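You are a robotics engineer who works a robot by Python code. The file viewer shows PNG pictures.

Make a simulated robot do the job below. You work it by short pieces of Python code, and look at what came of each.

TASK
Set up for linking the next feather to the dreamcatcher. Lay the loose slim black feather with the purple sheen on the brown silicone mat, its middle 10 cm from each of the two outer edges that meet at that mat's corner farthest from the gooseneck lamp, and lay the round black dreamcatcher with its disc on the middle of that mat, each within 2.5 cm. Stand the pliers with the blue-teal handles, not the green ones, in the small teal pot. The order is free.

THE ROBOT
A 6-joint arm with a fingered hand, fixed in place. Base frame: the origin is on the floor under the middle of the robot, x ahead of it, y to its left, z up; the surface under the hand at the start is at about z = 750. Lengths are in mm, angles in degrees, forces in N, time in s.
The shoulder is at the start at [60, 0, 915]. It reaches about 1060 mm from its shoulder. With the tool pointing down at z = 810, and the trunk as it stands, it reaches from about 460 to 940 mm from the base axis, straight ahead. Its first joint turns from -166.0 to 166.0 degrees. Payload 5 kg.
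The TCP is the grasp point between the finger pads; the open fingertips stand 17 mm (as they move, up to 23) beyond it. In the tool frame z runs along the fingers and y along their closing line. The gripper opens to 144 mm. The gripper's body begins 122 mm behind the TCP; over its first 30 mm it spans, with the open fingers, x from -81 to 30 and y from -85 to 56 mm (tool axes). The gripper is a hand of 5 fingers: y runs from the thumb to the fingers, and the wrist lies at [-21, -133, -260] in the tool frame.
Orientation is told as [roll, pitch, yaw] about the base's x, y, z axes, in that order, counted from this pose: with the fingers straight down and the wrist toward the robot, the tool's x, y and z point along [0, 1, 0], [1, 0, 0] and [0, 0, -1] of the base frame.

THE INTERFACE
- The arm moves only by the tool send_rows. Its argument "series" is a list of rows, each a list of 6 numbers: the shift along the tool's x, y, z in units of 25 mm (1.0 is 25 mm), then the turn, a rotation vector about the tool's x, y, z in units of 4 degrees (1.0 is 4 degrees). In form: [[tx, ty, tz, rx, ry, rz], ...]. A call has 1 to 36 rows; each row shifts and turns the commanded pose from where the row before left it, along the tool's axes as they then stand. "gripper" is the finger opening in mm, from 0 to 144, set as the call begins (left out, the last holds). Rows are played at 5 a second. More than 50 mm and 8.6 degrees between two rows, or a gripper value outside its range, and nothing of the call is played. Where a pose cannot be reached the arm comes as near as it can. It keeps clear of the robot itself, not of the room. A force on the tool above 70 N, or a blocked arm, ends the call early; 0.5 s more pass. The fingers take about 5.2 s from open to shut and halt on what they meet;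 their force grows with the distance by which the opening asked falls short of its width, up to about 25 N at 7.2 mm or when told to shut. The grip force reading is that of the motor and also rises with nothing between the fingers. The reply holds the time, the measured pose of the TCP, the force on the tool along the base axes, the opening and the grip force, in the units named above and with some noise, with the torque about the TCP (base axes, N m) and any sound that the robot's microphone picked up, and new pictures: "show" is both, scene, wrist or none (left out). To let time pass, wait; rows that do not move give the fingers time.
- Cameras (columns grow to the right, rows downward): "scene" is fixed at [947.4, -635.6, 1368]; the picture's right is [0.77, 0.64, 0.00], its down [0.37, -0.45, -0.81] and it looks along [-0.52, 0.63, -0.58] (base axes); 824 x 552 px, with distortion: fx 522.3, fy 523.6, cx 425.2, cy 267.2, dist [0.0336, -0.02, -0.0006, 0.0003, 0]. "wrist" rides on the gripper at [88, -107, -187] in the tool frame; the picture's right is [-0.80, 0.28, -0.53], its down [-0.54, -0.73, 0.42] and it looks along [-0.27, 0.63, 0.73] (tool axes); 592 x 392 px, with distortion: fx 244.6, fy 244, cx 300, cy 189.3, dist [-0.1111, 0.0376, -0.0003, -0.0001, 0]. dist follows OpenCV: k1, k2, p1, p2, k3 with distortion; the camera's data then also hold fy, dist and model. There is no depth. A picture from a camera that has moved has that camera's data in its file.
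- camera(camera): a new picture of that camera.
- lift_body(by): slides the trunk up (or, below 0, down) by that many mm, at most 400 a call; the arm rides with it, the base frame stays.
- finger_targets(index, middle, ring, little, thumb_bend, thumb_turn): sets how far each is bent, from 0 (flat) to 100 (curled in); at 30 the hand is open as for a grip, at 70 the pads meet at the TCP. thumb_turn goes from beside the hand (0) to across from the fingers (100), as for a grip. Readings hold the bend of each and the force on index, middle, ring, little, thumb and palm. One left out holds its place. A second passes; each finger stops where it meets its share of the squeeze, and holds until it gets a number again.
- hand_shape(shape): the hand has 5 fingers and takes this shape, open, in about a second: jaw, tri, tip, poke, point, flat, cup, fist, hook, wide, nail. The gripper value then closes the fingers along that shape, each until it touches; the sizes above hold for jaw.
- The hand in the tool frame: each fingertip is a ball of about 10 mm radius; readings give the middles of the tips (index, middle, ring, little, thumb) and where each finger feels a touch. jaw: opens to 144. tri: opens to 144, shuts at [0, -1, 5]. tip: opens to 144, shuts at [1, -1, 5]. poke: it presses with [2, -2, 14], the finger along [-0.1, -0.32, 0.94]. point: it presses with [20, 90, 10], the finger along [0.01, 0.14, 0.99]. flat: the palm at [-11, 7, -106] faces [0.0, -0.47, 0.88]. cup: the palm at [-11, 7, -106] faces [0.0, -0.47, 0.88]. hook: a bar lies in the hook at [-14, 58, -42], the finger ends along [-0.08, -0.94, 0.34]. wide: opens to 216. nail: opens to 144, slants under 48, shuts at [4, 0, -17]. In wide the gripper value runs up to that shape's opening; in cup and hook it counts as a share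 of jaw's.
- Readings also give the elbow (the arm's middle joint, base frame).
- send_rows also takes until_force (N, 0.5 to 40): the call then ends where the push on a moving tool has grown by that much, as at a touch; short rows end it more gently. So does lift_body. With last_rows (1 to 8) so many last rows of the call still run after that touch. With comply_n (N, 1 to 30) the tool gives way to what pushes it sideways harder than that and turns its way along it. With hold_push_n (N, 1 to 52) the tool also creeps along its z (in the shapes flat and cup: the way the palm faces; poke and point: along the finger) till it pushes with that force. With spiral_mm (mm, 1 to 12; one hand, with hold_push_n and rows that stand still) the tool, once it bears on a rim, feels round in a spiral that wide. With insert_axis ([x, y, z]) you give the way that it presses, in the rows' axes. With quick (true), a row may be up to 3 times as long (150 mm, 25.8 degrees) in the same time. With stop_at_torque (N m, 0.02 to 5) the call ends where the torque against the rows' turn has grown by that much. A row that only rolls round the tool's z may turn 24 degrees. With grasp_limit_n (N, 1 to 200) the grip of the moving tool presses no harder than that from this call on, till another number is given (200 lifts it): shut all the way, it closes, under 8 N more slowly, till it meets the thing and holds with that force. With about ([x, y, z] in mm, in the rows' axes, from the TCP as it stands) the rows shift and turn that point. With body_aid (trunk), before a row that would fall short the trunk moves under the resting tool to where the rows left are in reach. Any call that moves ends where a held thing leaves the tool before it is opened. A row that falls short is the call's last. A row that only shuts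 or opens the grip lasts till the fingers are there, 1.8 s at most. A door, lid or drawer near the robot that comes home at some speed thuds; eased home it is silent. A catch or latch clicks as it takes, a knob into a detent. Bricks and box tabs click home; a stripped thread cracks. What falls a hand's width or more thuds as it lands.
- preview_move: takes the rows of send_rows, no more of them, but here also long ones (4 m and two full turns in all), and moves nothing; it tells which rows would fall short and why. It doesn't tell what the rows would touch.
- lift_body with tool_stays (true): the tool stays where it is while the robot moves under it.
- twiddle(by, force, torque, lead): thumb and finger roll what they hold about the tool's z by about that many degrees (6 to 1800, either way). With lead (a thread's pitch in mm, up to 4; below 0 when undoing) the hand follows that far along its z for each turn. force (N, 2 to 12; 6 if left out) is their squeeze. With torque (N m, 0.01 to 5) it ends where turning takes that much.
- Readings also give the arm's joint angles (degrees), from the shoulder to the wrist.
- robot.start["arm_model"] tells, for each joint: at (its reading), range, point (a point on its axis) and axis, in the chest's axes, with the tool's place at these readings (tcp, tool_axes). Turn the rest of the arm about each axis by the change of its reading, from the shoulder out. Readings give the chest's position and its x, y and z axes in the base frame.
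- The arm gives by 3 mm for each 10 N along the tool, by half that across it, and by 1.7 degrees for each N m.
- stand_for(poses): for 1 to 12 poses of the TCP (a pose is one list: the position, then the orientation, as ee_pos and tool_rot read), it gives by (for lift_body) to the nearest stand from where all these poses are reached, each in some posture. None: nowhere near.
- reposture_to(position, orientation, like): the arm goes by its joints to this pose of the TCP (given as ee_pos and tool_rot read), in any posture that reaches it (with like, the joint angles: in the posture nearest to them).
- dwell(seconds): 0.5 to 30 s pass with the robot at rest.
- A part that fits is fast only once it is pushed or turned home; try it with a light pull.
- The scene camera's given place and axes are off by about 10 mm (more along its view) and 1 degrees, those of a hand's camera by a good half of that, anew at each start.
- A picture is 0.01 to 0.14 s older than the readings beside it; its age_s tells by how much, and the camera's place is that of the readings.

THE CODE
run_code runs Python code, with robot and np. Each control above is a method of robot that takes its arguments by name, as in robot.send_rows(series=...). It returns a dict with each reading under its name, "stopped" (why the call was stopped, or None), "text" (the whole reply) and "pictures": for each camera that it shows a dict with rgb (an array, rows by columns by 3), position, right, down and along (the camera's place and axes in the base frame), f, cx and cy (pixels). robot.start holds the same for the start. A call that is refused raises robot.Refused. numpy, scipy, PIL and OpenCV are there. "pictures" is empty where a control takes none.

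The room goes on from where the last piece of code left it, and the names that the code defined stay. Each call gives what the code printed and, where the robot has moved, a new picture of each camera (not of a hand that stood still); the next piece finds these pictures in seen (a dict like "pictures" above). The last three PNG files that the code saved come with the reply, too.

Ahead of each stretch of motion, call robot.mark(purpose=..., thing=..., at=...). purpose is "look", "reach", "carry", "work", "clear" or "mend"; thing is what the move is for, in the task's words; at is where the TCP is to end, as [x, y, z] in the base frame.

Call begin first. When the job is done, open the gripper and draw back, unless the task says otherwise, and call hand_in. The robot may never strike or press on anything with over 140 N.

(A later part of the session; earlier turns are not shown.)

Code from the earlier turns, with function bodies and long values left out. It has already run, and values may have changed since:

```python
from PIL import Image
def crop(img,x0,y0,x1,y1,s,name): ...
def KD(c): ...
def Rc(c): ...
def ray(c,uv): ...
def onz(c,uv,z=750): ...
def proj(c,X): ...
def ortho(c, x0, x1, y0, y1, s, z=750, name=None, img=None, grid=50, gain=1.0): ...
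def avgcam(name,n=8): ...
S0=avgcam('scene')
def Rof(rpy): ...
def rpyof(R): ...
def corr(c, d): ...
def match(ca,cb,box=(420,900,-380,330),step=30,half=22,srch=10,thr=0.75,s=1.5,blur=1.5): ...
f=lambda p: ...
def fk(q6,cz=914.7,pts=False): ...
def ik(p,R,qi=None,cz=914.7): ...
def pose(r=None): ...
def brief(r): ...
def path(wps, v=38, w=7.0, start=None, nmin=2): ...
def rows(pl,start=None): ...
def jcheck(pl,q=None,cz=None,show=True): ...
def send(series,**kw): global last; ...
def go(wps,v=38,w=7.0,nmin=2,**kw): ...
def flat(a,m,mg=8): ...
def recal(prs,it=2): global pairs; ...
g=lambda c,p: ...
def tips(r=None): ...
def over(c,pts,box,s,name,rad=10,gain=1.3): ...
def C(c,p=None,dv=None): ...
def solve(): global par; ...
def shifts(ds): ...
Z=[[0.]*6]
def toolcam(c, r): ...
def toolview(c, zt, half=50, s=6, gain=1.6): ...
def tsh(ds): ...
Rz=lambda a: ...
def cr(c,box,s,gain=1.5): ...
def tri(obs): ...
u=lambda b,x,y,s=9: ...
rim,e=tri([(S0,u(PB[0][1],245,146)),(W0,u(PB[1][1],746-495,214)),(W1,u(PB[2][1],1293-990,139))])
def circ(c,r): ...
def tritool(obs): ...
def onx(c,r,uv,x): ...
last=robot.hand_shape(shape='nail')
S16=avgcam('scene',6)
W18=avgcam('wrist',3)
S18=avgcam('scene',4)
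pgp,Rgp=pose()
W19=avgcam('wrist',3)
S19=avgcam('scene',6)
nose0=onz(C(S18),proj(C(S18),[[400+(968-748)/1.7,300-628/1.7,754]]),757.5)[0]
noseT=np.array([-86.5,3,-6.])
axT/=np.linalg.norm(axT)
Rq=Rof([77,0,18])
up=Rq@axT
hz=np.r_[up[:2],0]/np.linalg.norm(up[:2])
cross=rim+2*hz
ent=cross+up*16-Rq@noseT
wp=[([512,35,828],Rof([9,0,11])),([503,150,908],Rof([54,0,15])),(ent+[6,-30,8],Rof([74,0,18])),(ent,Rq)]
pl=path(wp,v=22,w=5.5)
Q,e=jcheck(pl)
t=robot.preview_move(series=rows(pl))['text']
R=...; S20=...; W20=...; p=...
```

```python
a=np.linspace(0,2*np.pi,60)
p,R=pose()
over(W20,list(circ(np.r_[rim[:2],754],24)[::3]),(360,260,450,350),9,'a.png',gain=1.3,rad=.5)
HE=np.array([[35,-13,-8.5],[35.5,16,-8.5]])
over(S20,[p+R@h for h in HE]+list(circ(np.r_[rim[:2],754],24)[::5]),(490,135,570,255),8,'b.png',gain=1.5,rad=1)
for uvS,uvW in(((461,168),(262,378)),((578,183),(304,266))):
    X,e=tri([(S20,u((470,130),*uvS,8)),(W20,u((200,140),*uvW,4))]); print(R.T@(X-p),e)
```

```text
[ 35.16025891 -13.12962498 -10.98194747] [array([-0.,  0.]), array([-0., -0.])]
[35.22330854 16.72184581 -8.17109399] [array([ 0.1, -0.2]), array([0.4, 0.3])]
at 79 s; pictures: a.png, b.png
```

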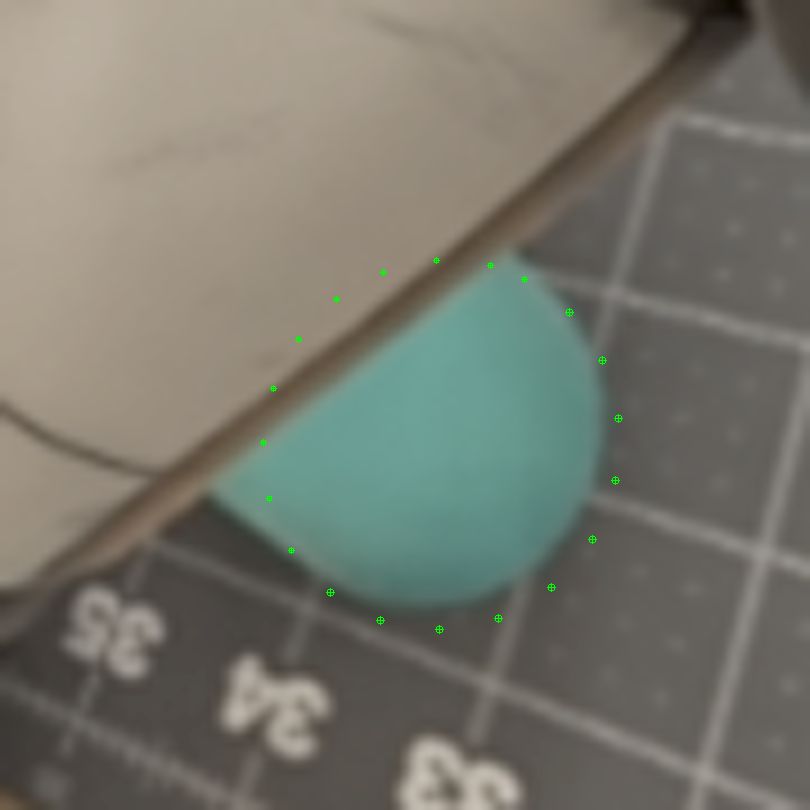

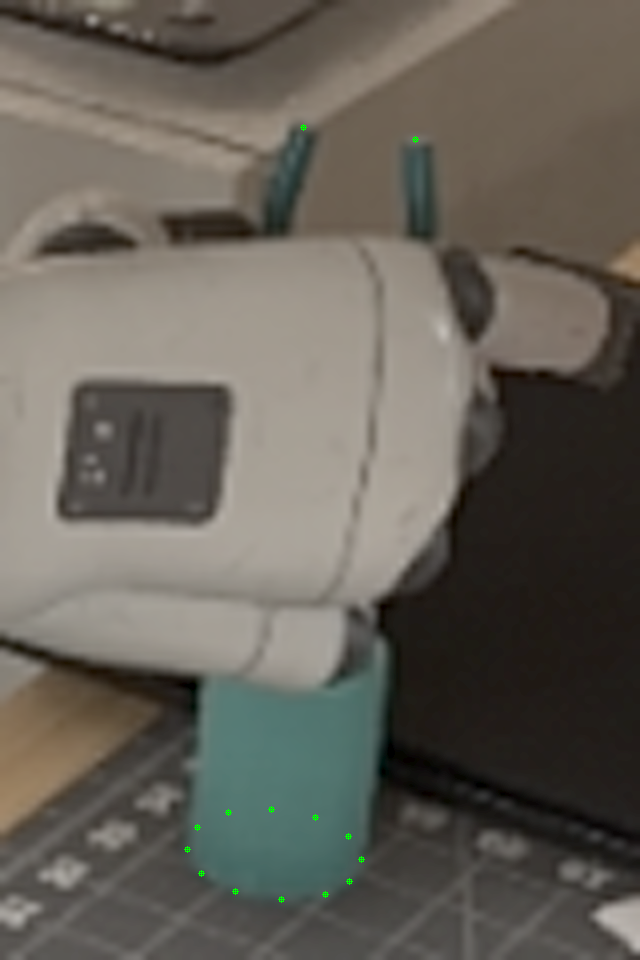

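```python
robot.mark(purpose='carry',thing='pliers with the blue-teal handles',at=[489,271,842])
lat=np.array([7.2,-9.8])/66
ds=[[*(lat*z),-z] for z in [3]+[4.9]*12+[4.2]]+[[0,0,-2.5]]+[[0,0,-1.5]]*10
send(shifts(ds),until_force=2.5)
W21=avgcam('wrist',4); S21=avgcam('scene',6); r21=last; p,R=pose(); print(p+R@noseT)
over(W21,[p+R@noseT,rim]+list(circ(rim,22)[::5]),(200,140,480,392),4,'a.png',gain=1.5,rad=1)
over(S21,[p+R@noseT,rim],(470,150,590,290),7,'b.png',gain=1.5,rad=2)
Image.fromarray(np.hstack([toolview(c,-7.2,half=60) for c in (W20,W21)])).save('c.png')
```

```text
stopped stopped in row 19: the force on the tool changed by as much as was asked; the commanded pose now lies on the row's line, as far along as the tool got | clock 82.9 | ee_pos [489.9, 275.0, 845.8] | tool_rot [76.8, -0.3, 17.7] | wrist_force [-0.4, 0.0, -0.3] | ft_torque [0.0, 0.0, 0.02] | finger_gap 36.0 | grip_force 14.1 | bend [70.0, 100.0, 100.0, 100.0, 48.0, 100.0] | finger forces [11.2, 0.1, 0.1, 0.0, 11.5, 0.1] | fingertips [[3.4, 28.6, -14.5], [-11.6, -2.9, -82.9], [-35.7, -6.2, -93.0], [-52.4, -7.0, -99.8], [3.2, -29.8, -16.5]] | joint angles [1.9, 20.3, 0.0, 132.7, 76.6, 86.2, -96.5] | {'touch': [[-3.2, 22.9, -6.6], None, None, None, [-2.5, -21.6, -6.9]], "joints allow a turn about the tool's z of": [170.0, -50.0], 'stopped in row 19': "the force on the tool changed by as much as was asked; the commanded pose now lies on the row's line, as far along as the tool got"}
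[500.95255041 251.66171732 762.97237363]
at 83 s; pictures: scene, wrist, a.png, b.png, c.png
```

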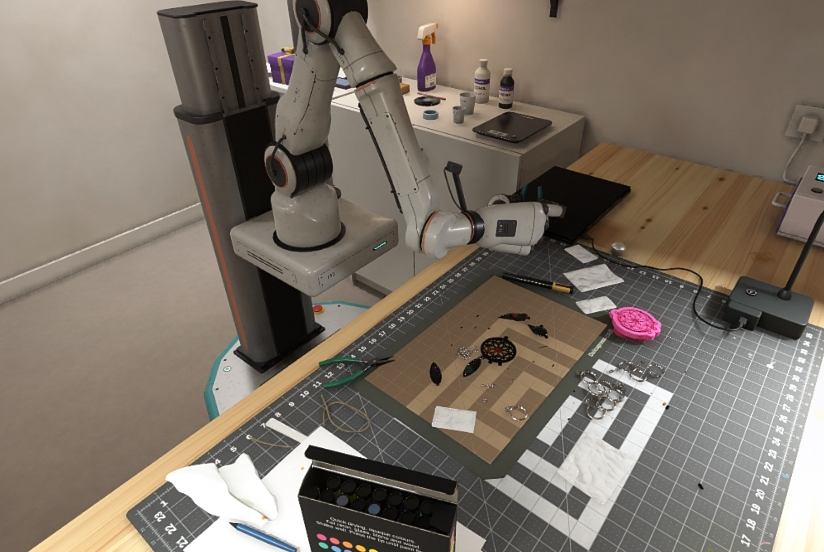

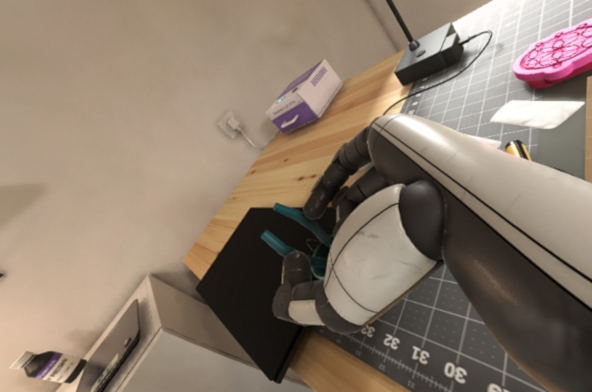

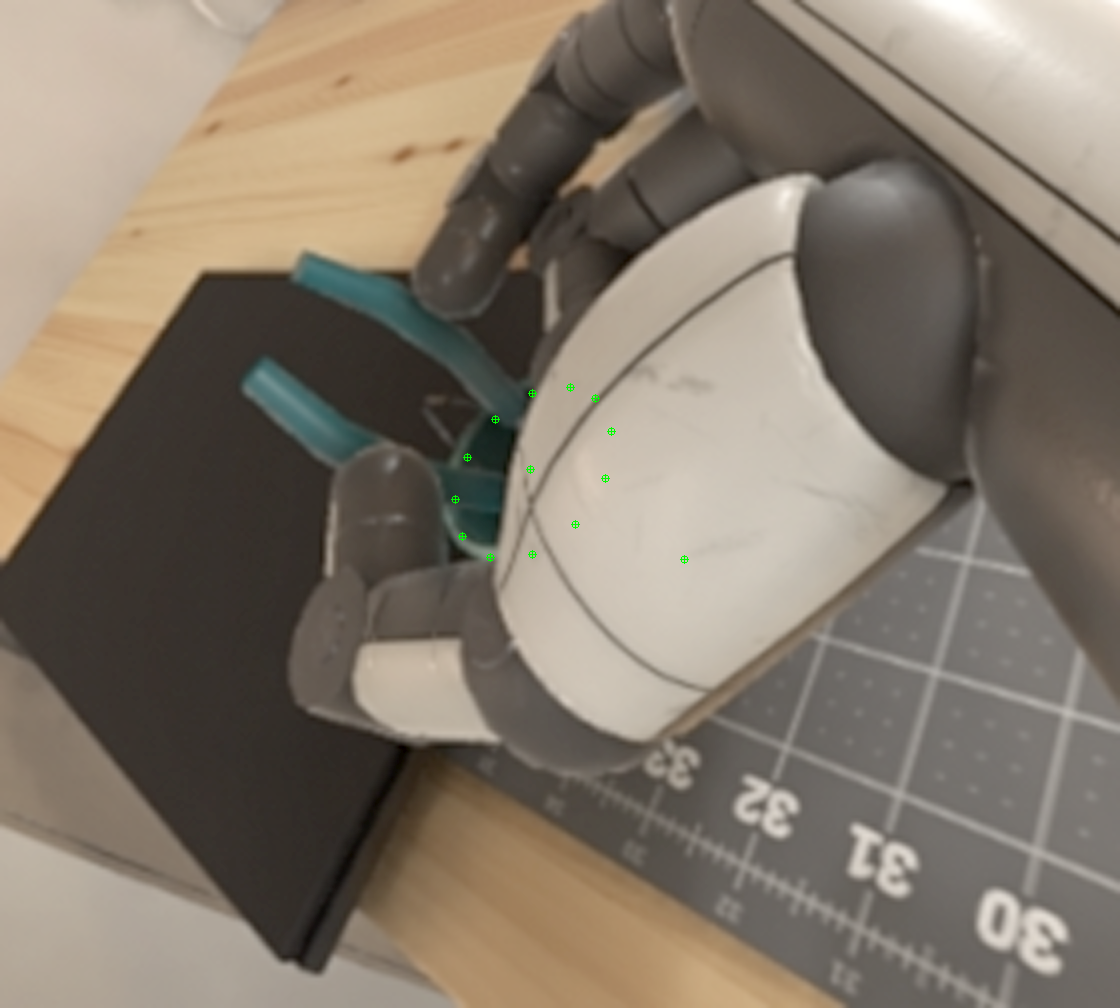

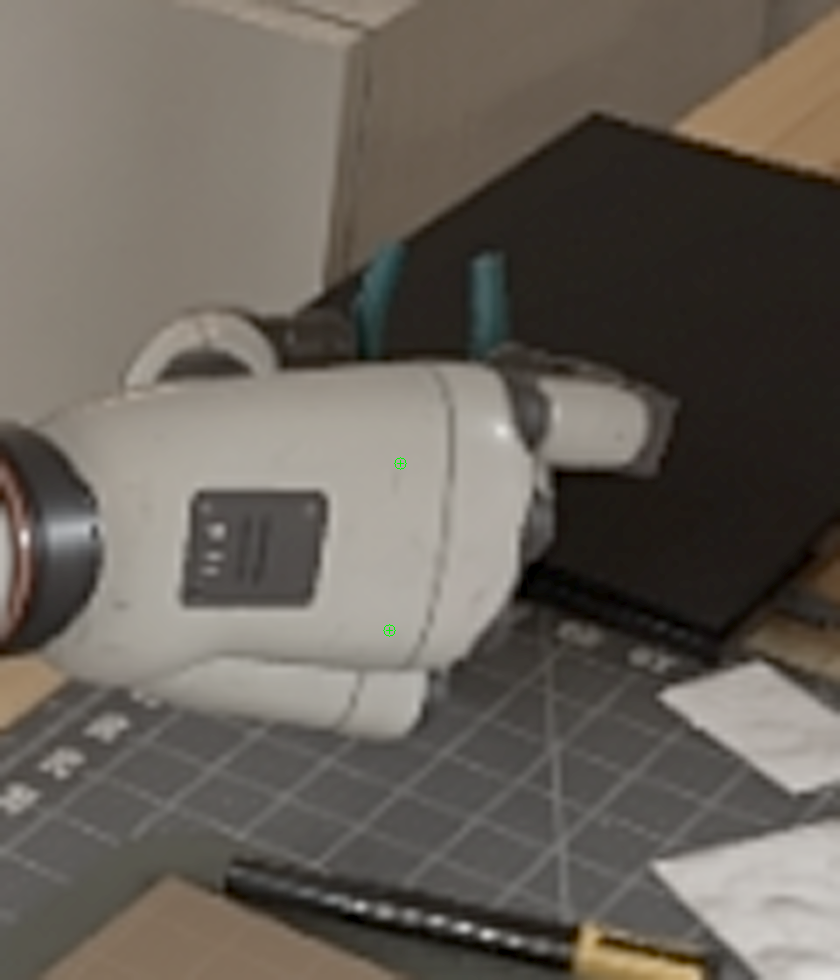

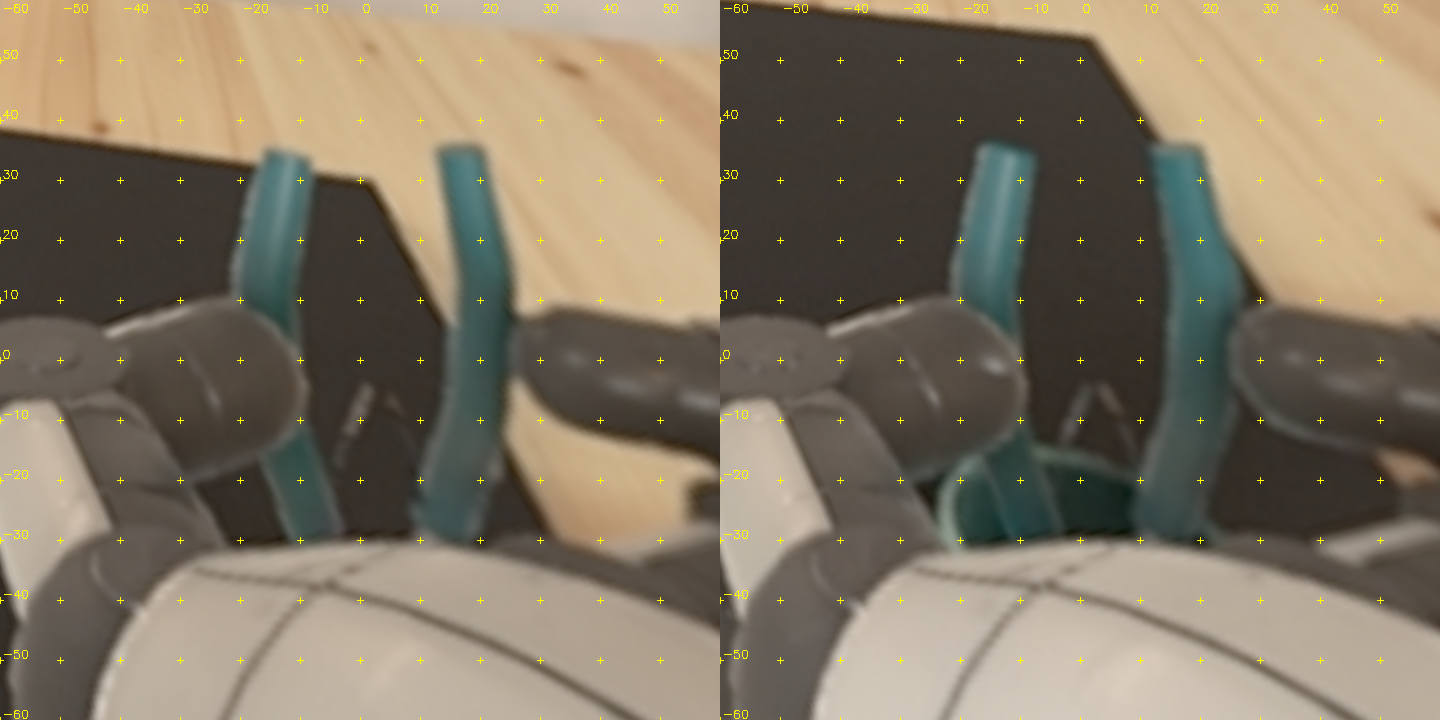

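```python
robot.mark(purpose='clear',thing='pliers with the blue-teal handles',at=[520,160,940])
send(Z,gripper=84)
W22=avgcam('wrist',4); S22=avgcam('scene',6); r22=last; p,R=pose()
over(W22,list(circ(rim,22)[::5]),(200,140,480,392),4,'a.png',gain=1.6,rad=.5)
over(S22,[],(470,150,590,290),7,'b.png',gain=1.5,rad=2)
```

```text
stopped None | clock 85.2 | ee_pos [489.9, 274.9, 845.9] | tool_rot [76.8, -0.2, 17.7] | wrist_force [0.4, 0.3, 0.0] | ft_torque [-0.01, 0.02, -0.01] | finger_gap 83.7 | grip_force 0.1 | bend [46.0, 93.0, 95.0, 96.0, 47.0, 99.0] | finger forces [0.0, 0.0, 0.0, 0.0, 0.0, 0.0] | fingertips [[0.0, 52.3, 5.0], [-12.1, -5.3, -67.2], [-35.7, -10.2, -78.0], [-52.9, -11.8, -87.0], [0.5, -54.1, 3.5]] | joint angles [1.9, 20.3, 0.0, 132.7, 76.6, 86.2, -96.5] | {'mean force': [-0.07, 0.14, 0.1], "joints allow a turn about the tool's z of": [170.0, -50.0], 'heard': 'thud'}
at 85 s; pictures: scene, wrist, a.png, b.png
```

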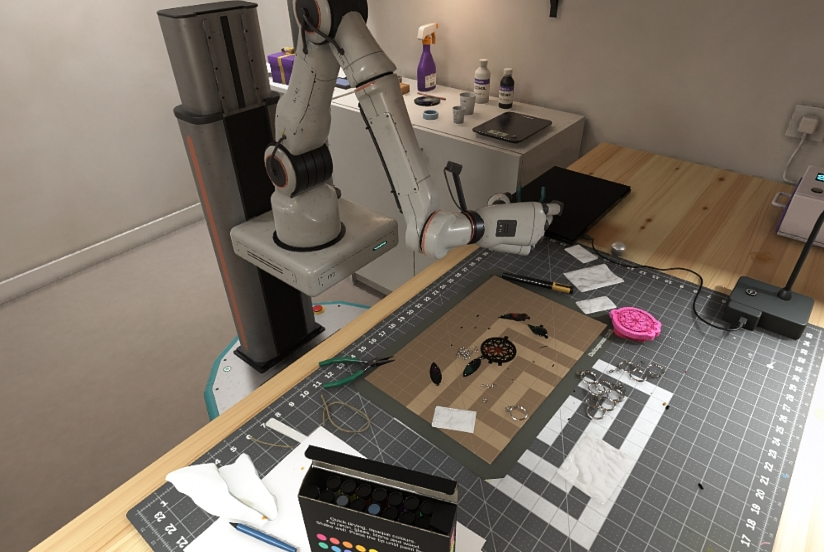

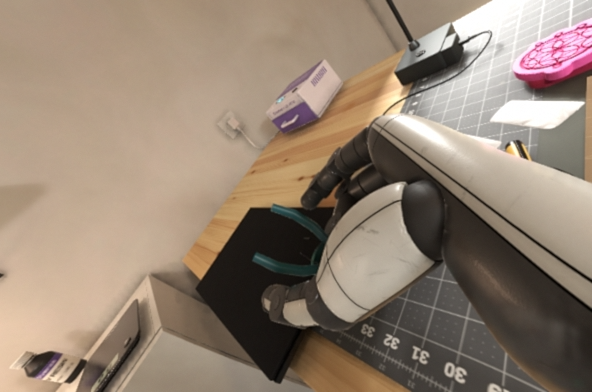

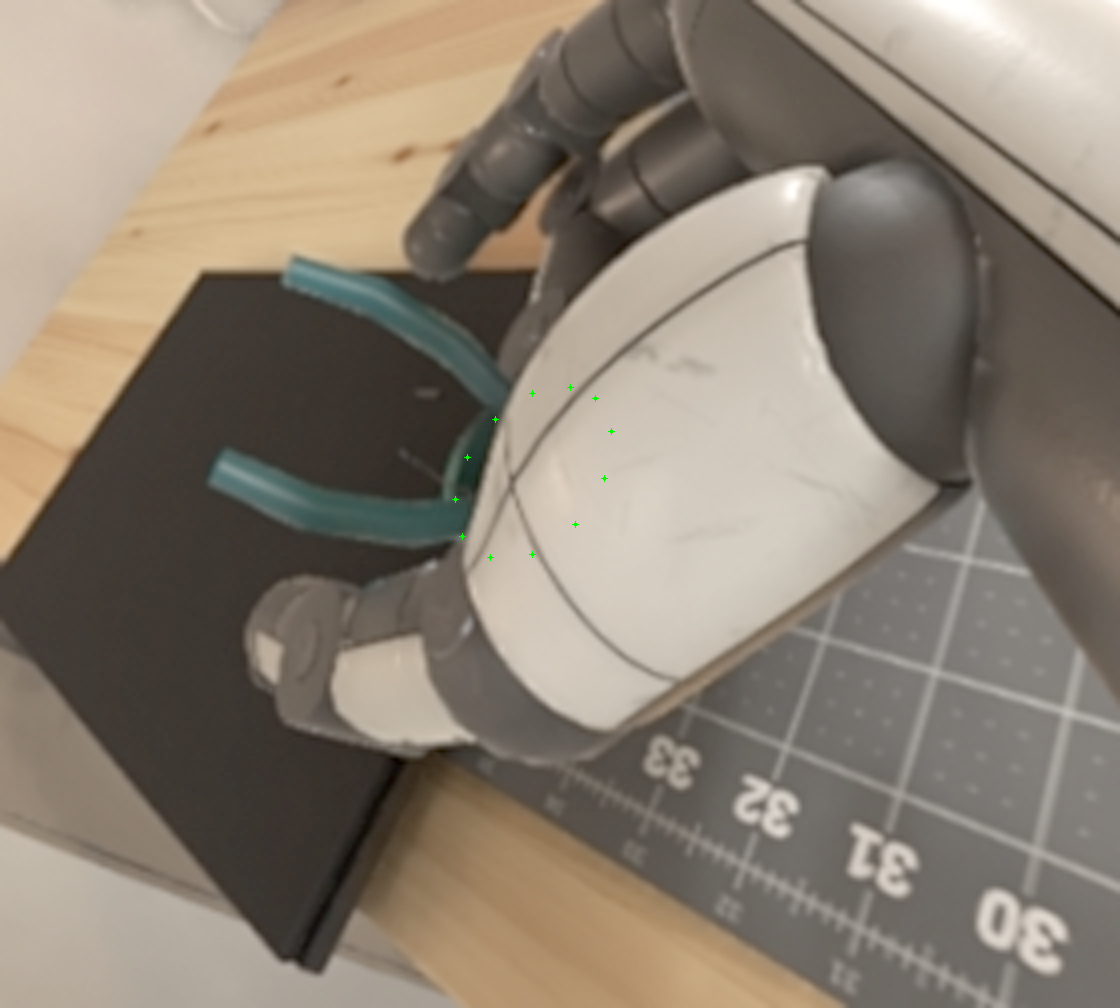

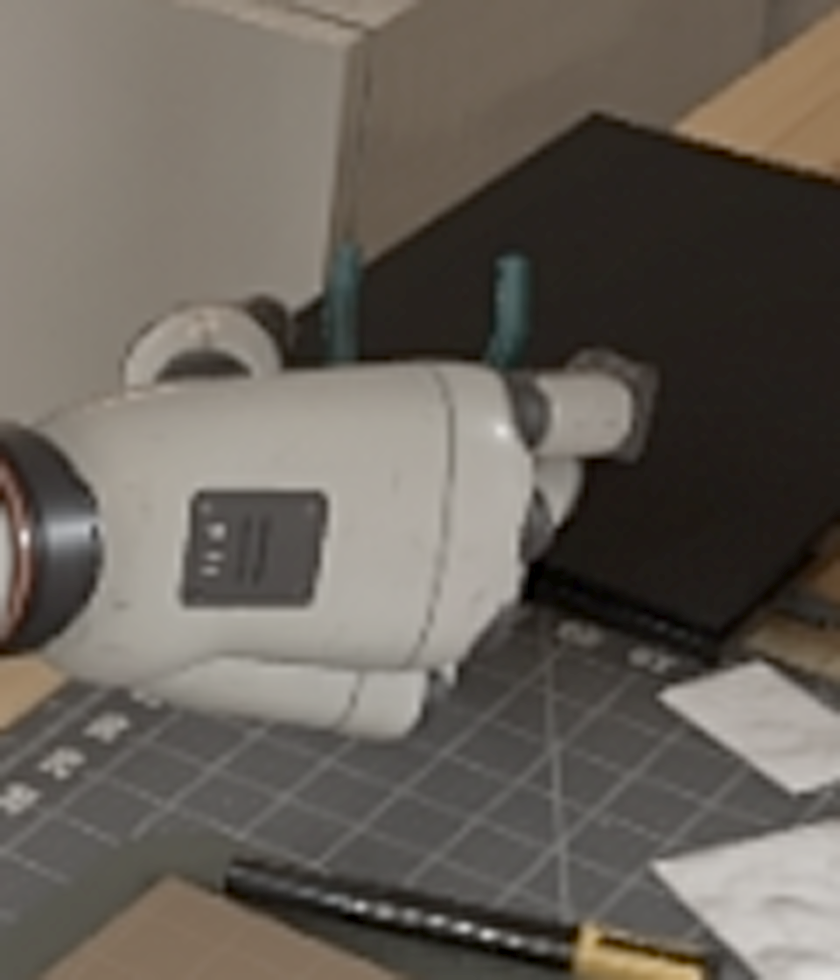

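```python
p,R=pose()
wp=[(p-R[:,2]*45+[0,0,8],R),([515,165,985],Rof([50,0,16]))]
pl=path(wp,v=22,w=5.5); Q,e=jcheck(pl); t=robot.preview_move(series=rows(pl))['text']; print(t)
if e<1 and 'every row' in t:
    robot.mark(purpose='clear',thing='pliers with the blue-teal handles',at=[515,165,985])
    send(rows(pl),gripper=144)
S23=avgcam('scene',8)
Image.fromarray(np.hstack([cr(c,(495,170,565,260),8) for c in(S0,S23)])).save('a.png')
Image.fromarray(np.hstack([ortho(C(c),400,840,-320,300,1.7,754,gain=1.4) for c in(S0,S23)])).save('b.png')
ortho(C(S23),460,800,-320,160,3,755,name='c.png',gain=1.6,grid=20)
```

```text
n 11 maxerr 0.0 maxstep [2. 4. 2. 4. 3. 5.] min [  2.  -6. 120.  45.  75. -96.] max [ 13.  20. 133.  77.  89. -62.] end [ 11.  -6. 120.  45.  75. -62.]
every row is in reach
fingertips at the last pose, as now bent (base frame): [[564.0, 182.0, 981.0], [527.0, 106.0, 1018.0], [529.0, 81.0, 1008.0], [533.0, 64.0, 1000.0], [462.0, 152.0, 982.0]]
stopped None | clock 88.0 | ee_pos [513.0, 163.2, 985.6] | tool_rot [50.3, 0.0, 16.0] | wrist_force [-0.7, 0.1, 0.3] | ft_torque [-0.03, 0.01, 0.01] | finger_gap 131.3 | grip_force 0.0 | bend [30.0, 93.0, 95.0, 96.0, 33.0, 97.0] | finger forces [0.0, 0.0, 0.1, 0.0, 0.1, 0.0] | fingertips [[0.0, 82.2, 4.6], [-12.1, -5.3, -67.2], [-35.7, -10.2, -78.0], [-52.9, -11.8, -87.0], [-0.3, -82.5, 2.9]] | joint angles [11.6, -6.0, 0.0, 120.7, 45.3, 75.4, -62.2] | {"joints allow a turn about the tool's z of": [140.0, -80.0]}
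at 89 s; pictures: scene, wrist, a.png, b.png, c.png
```

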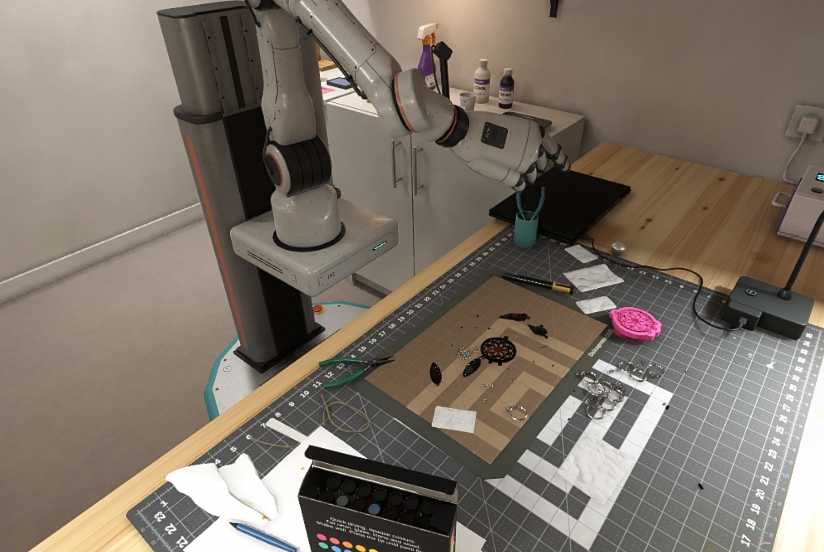

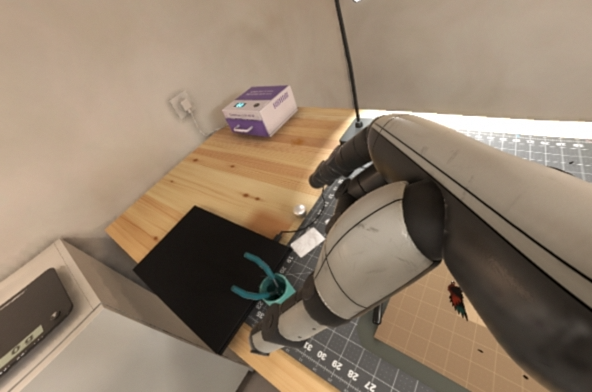

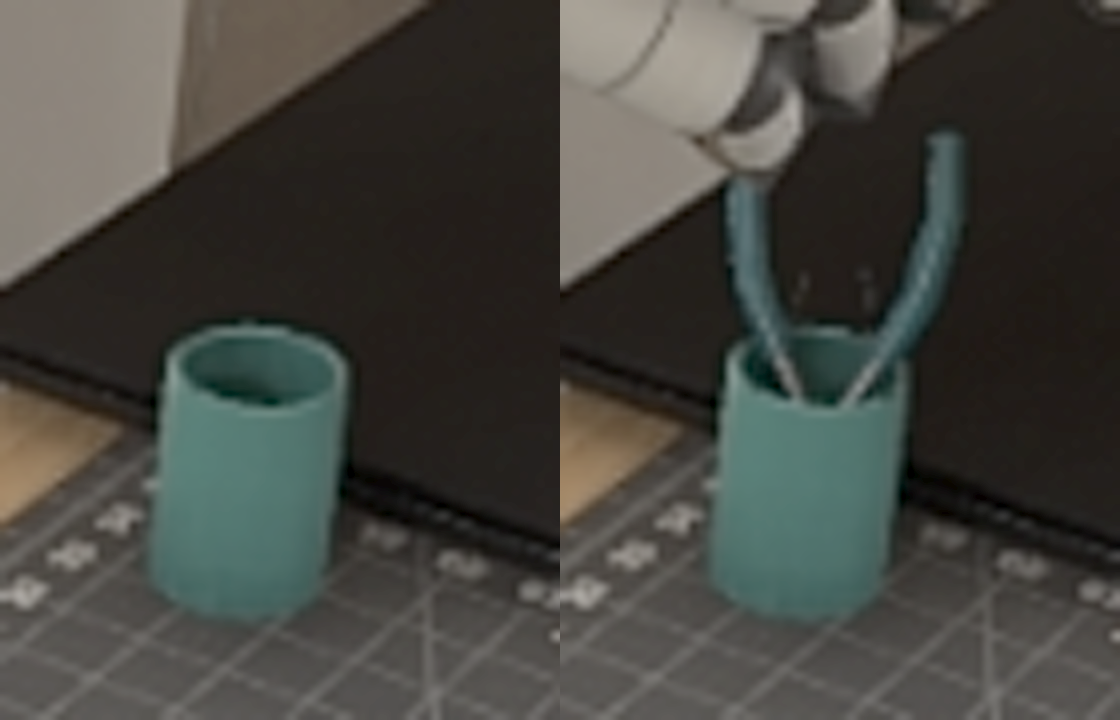

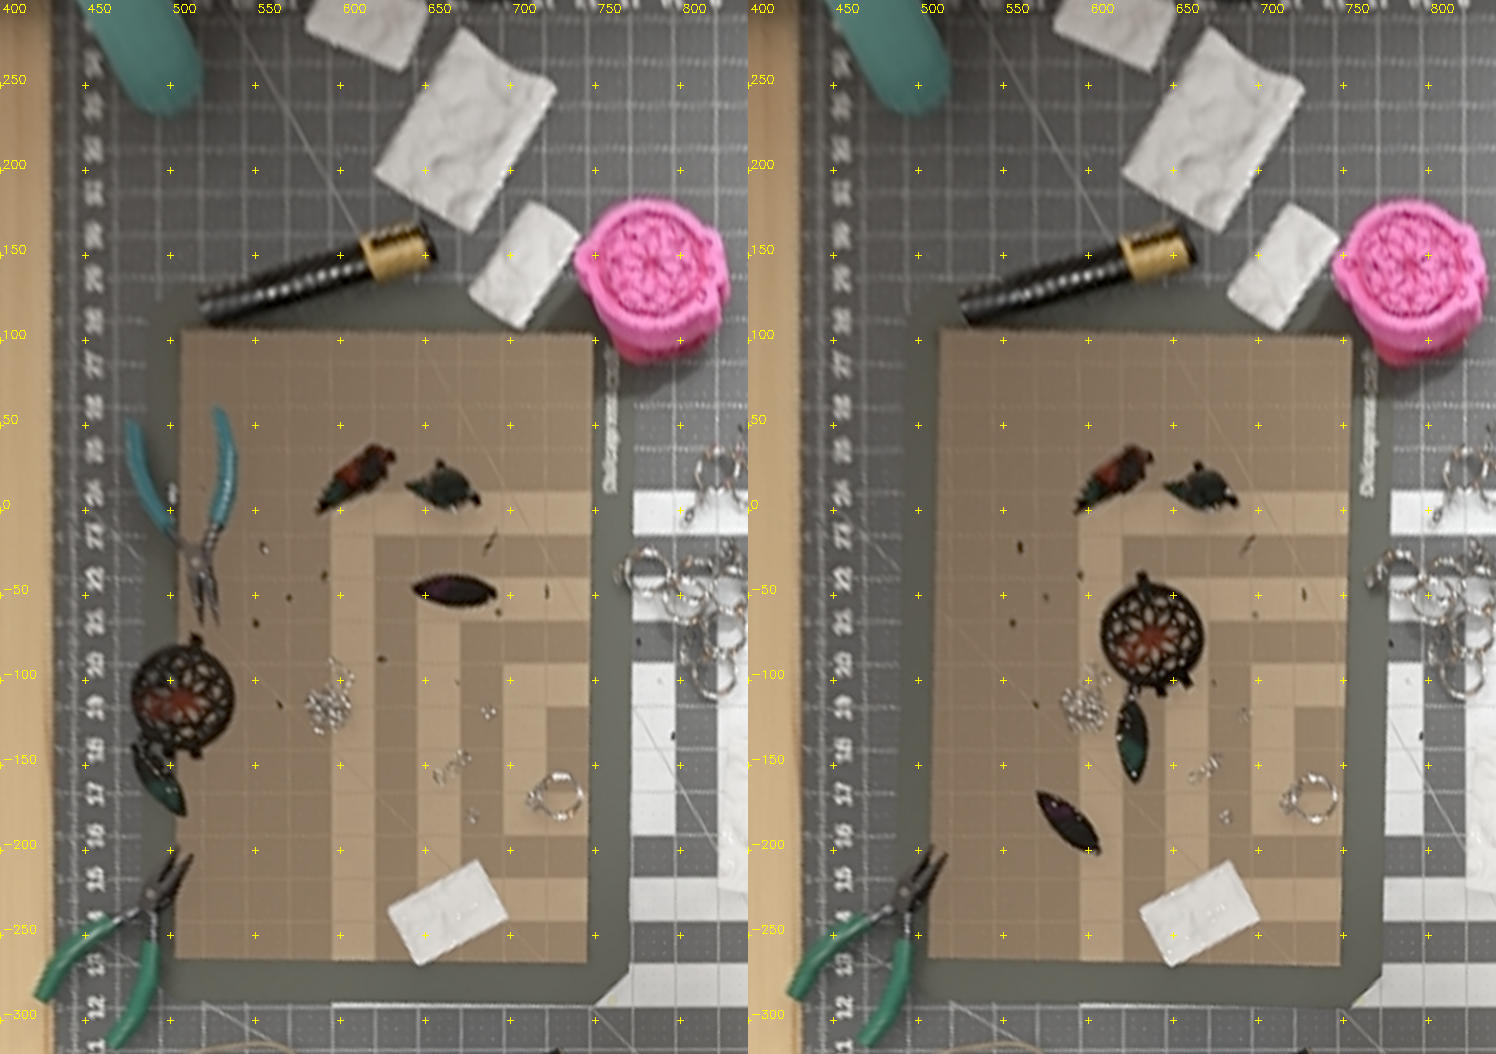

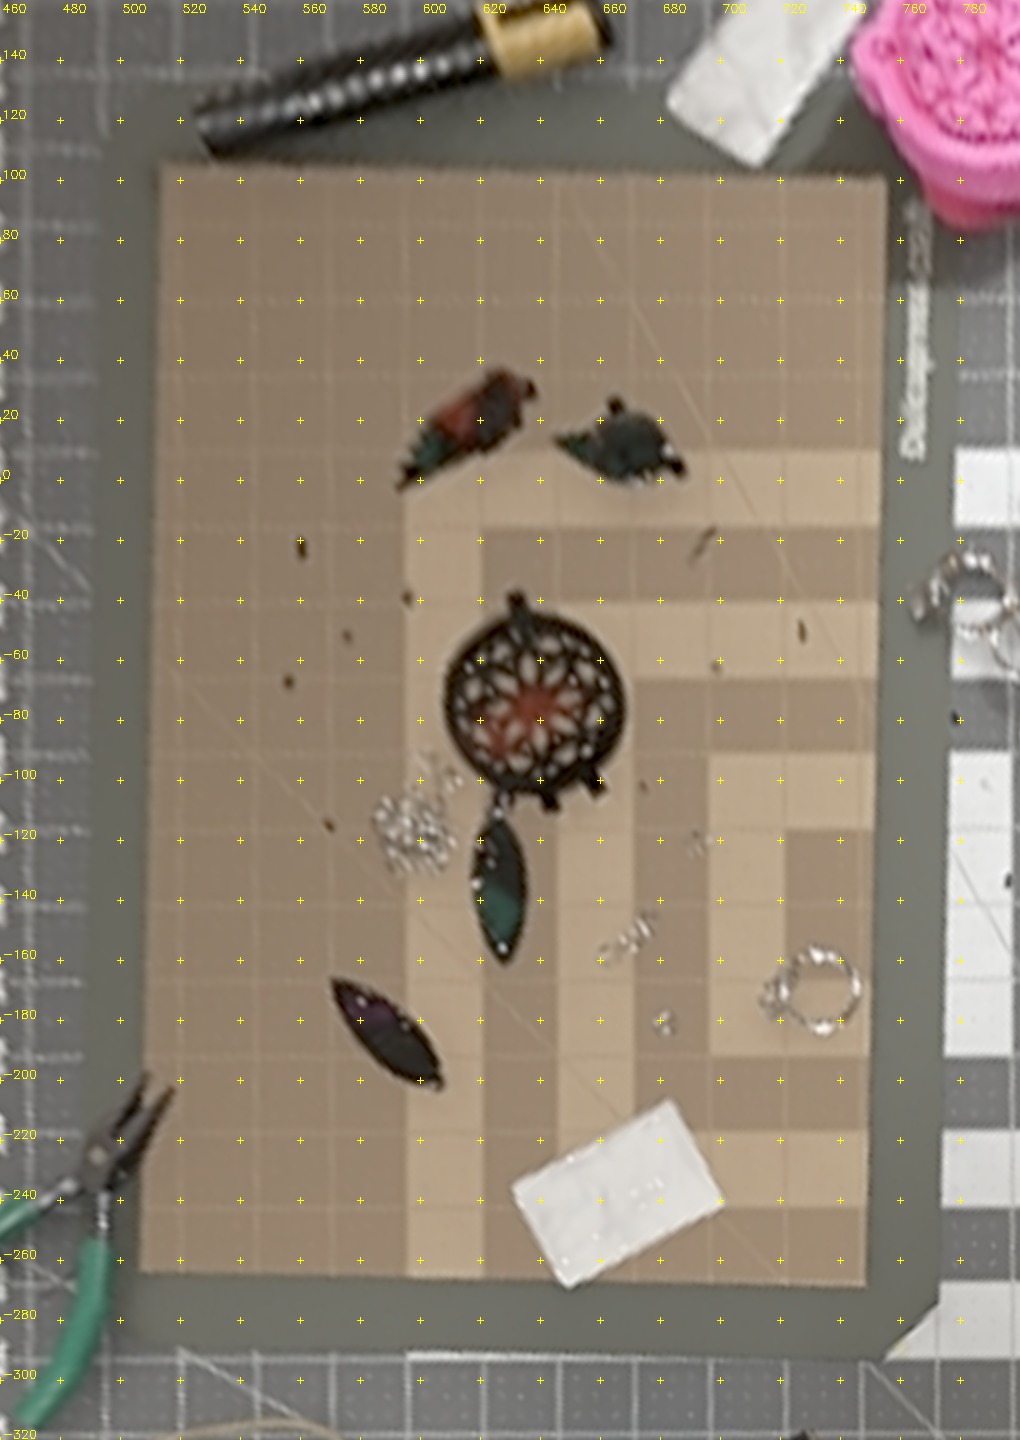

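Request:
hand_in()

```text
Handed in.
```

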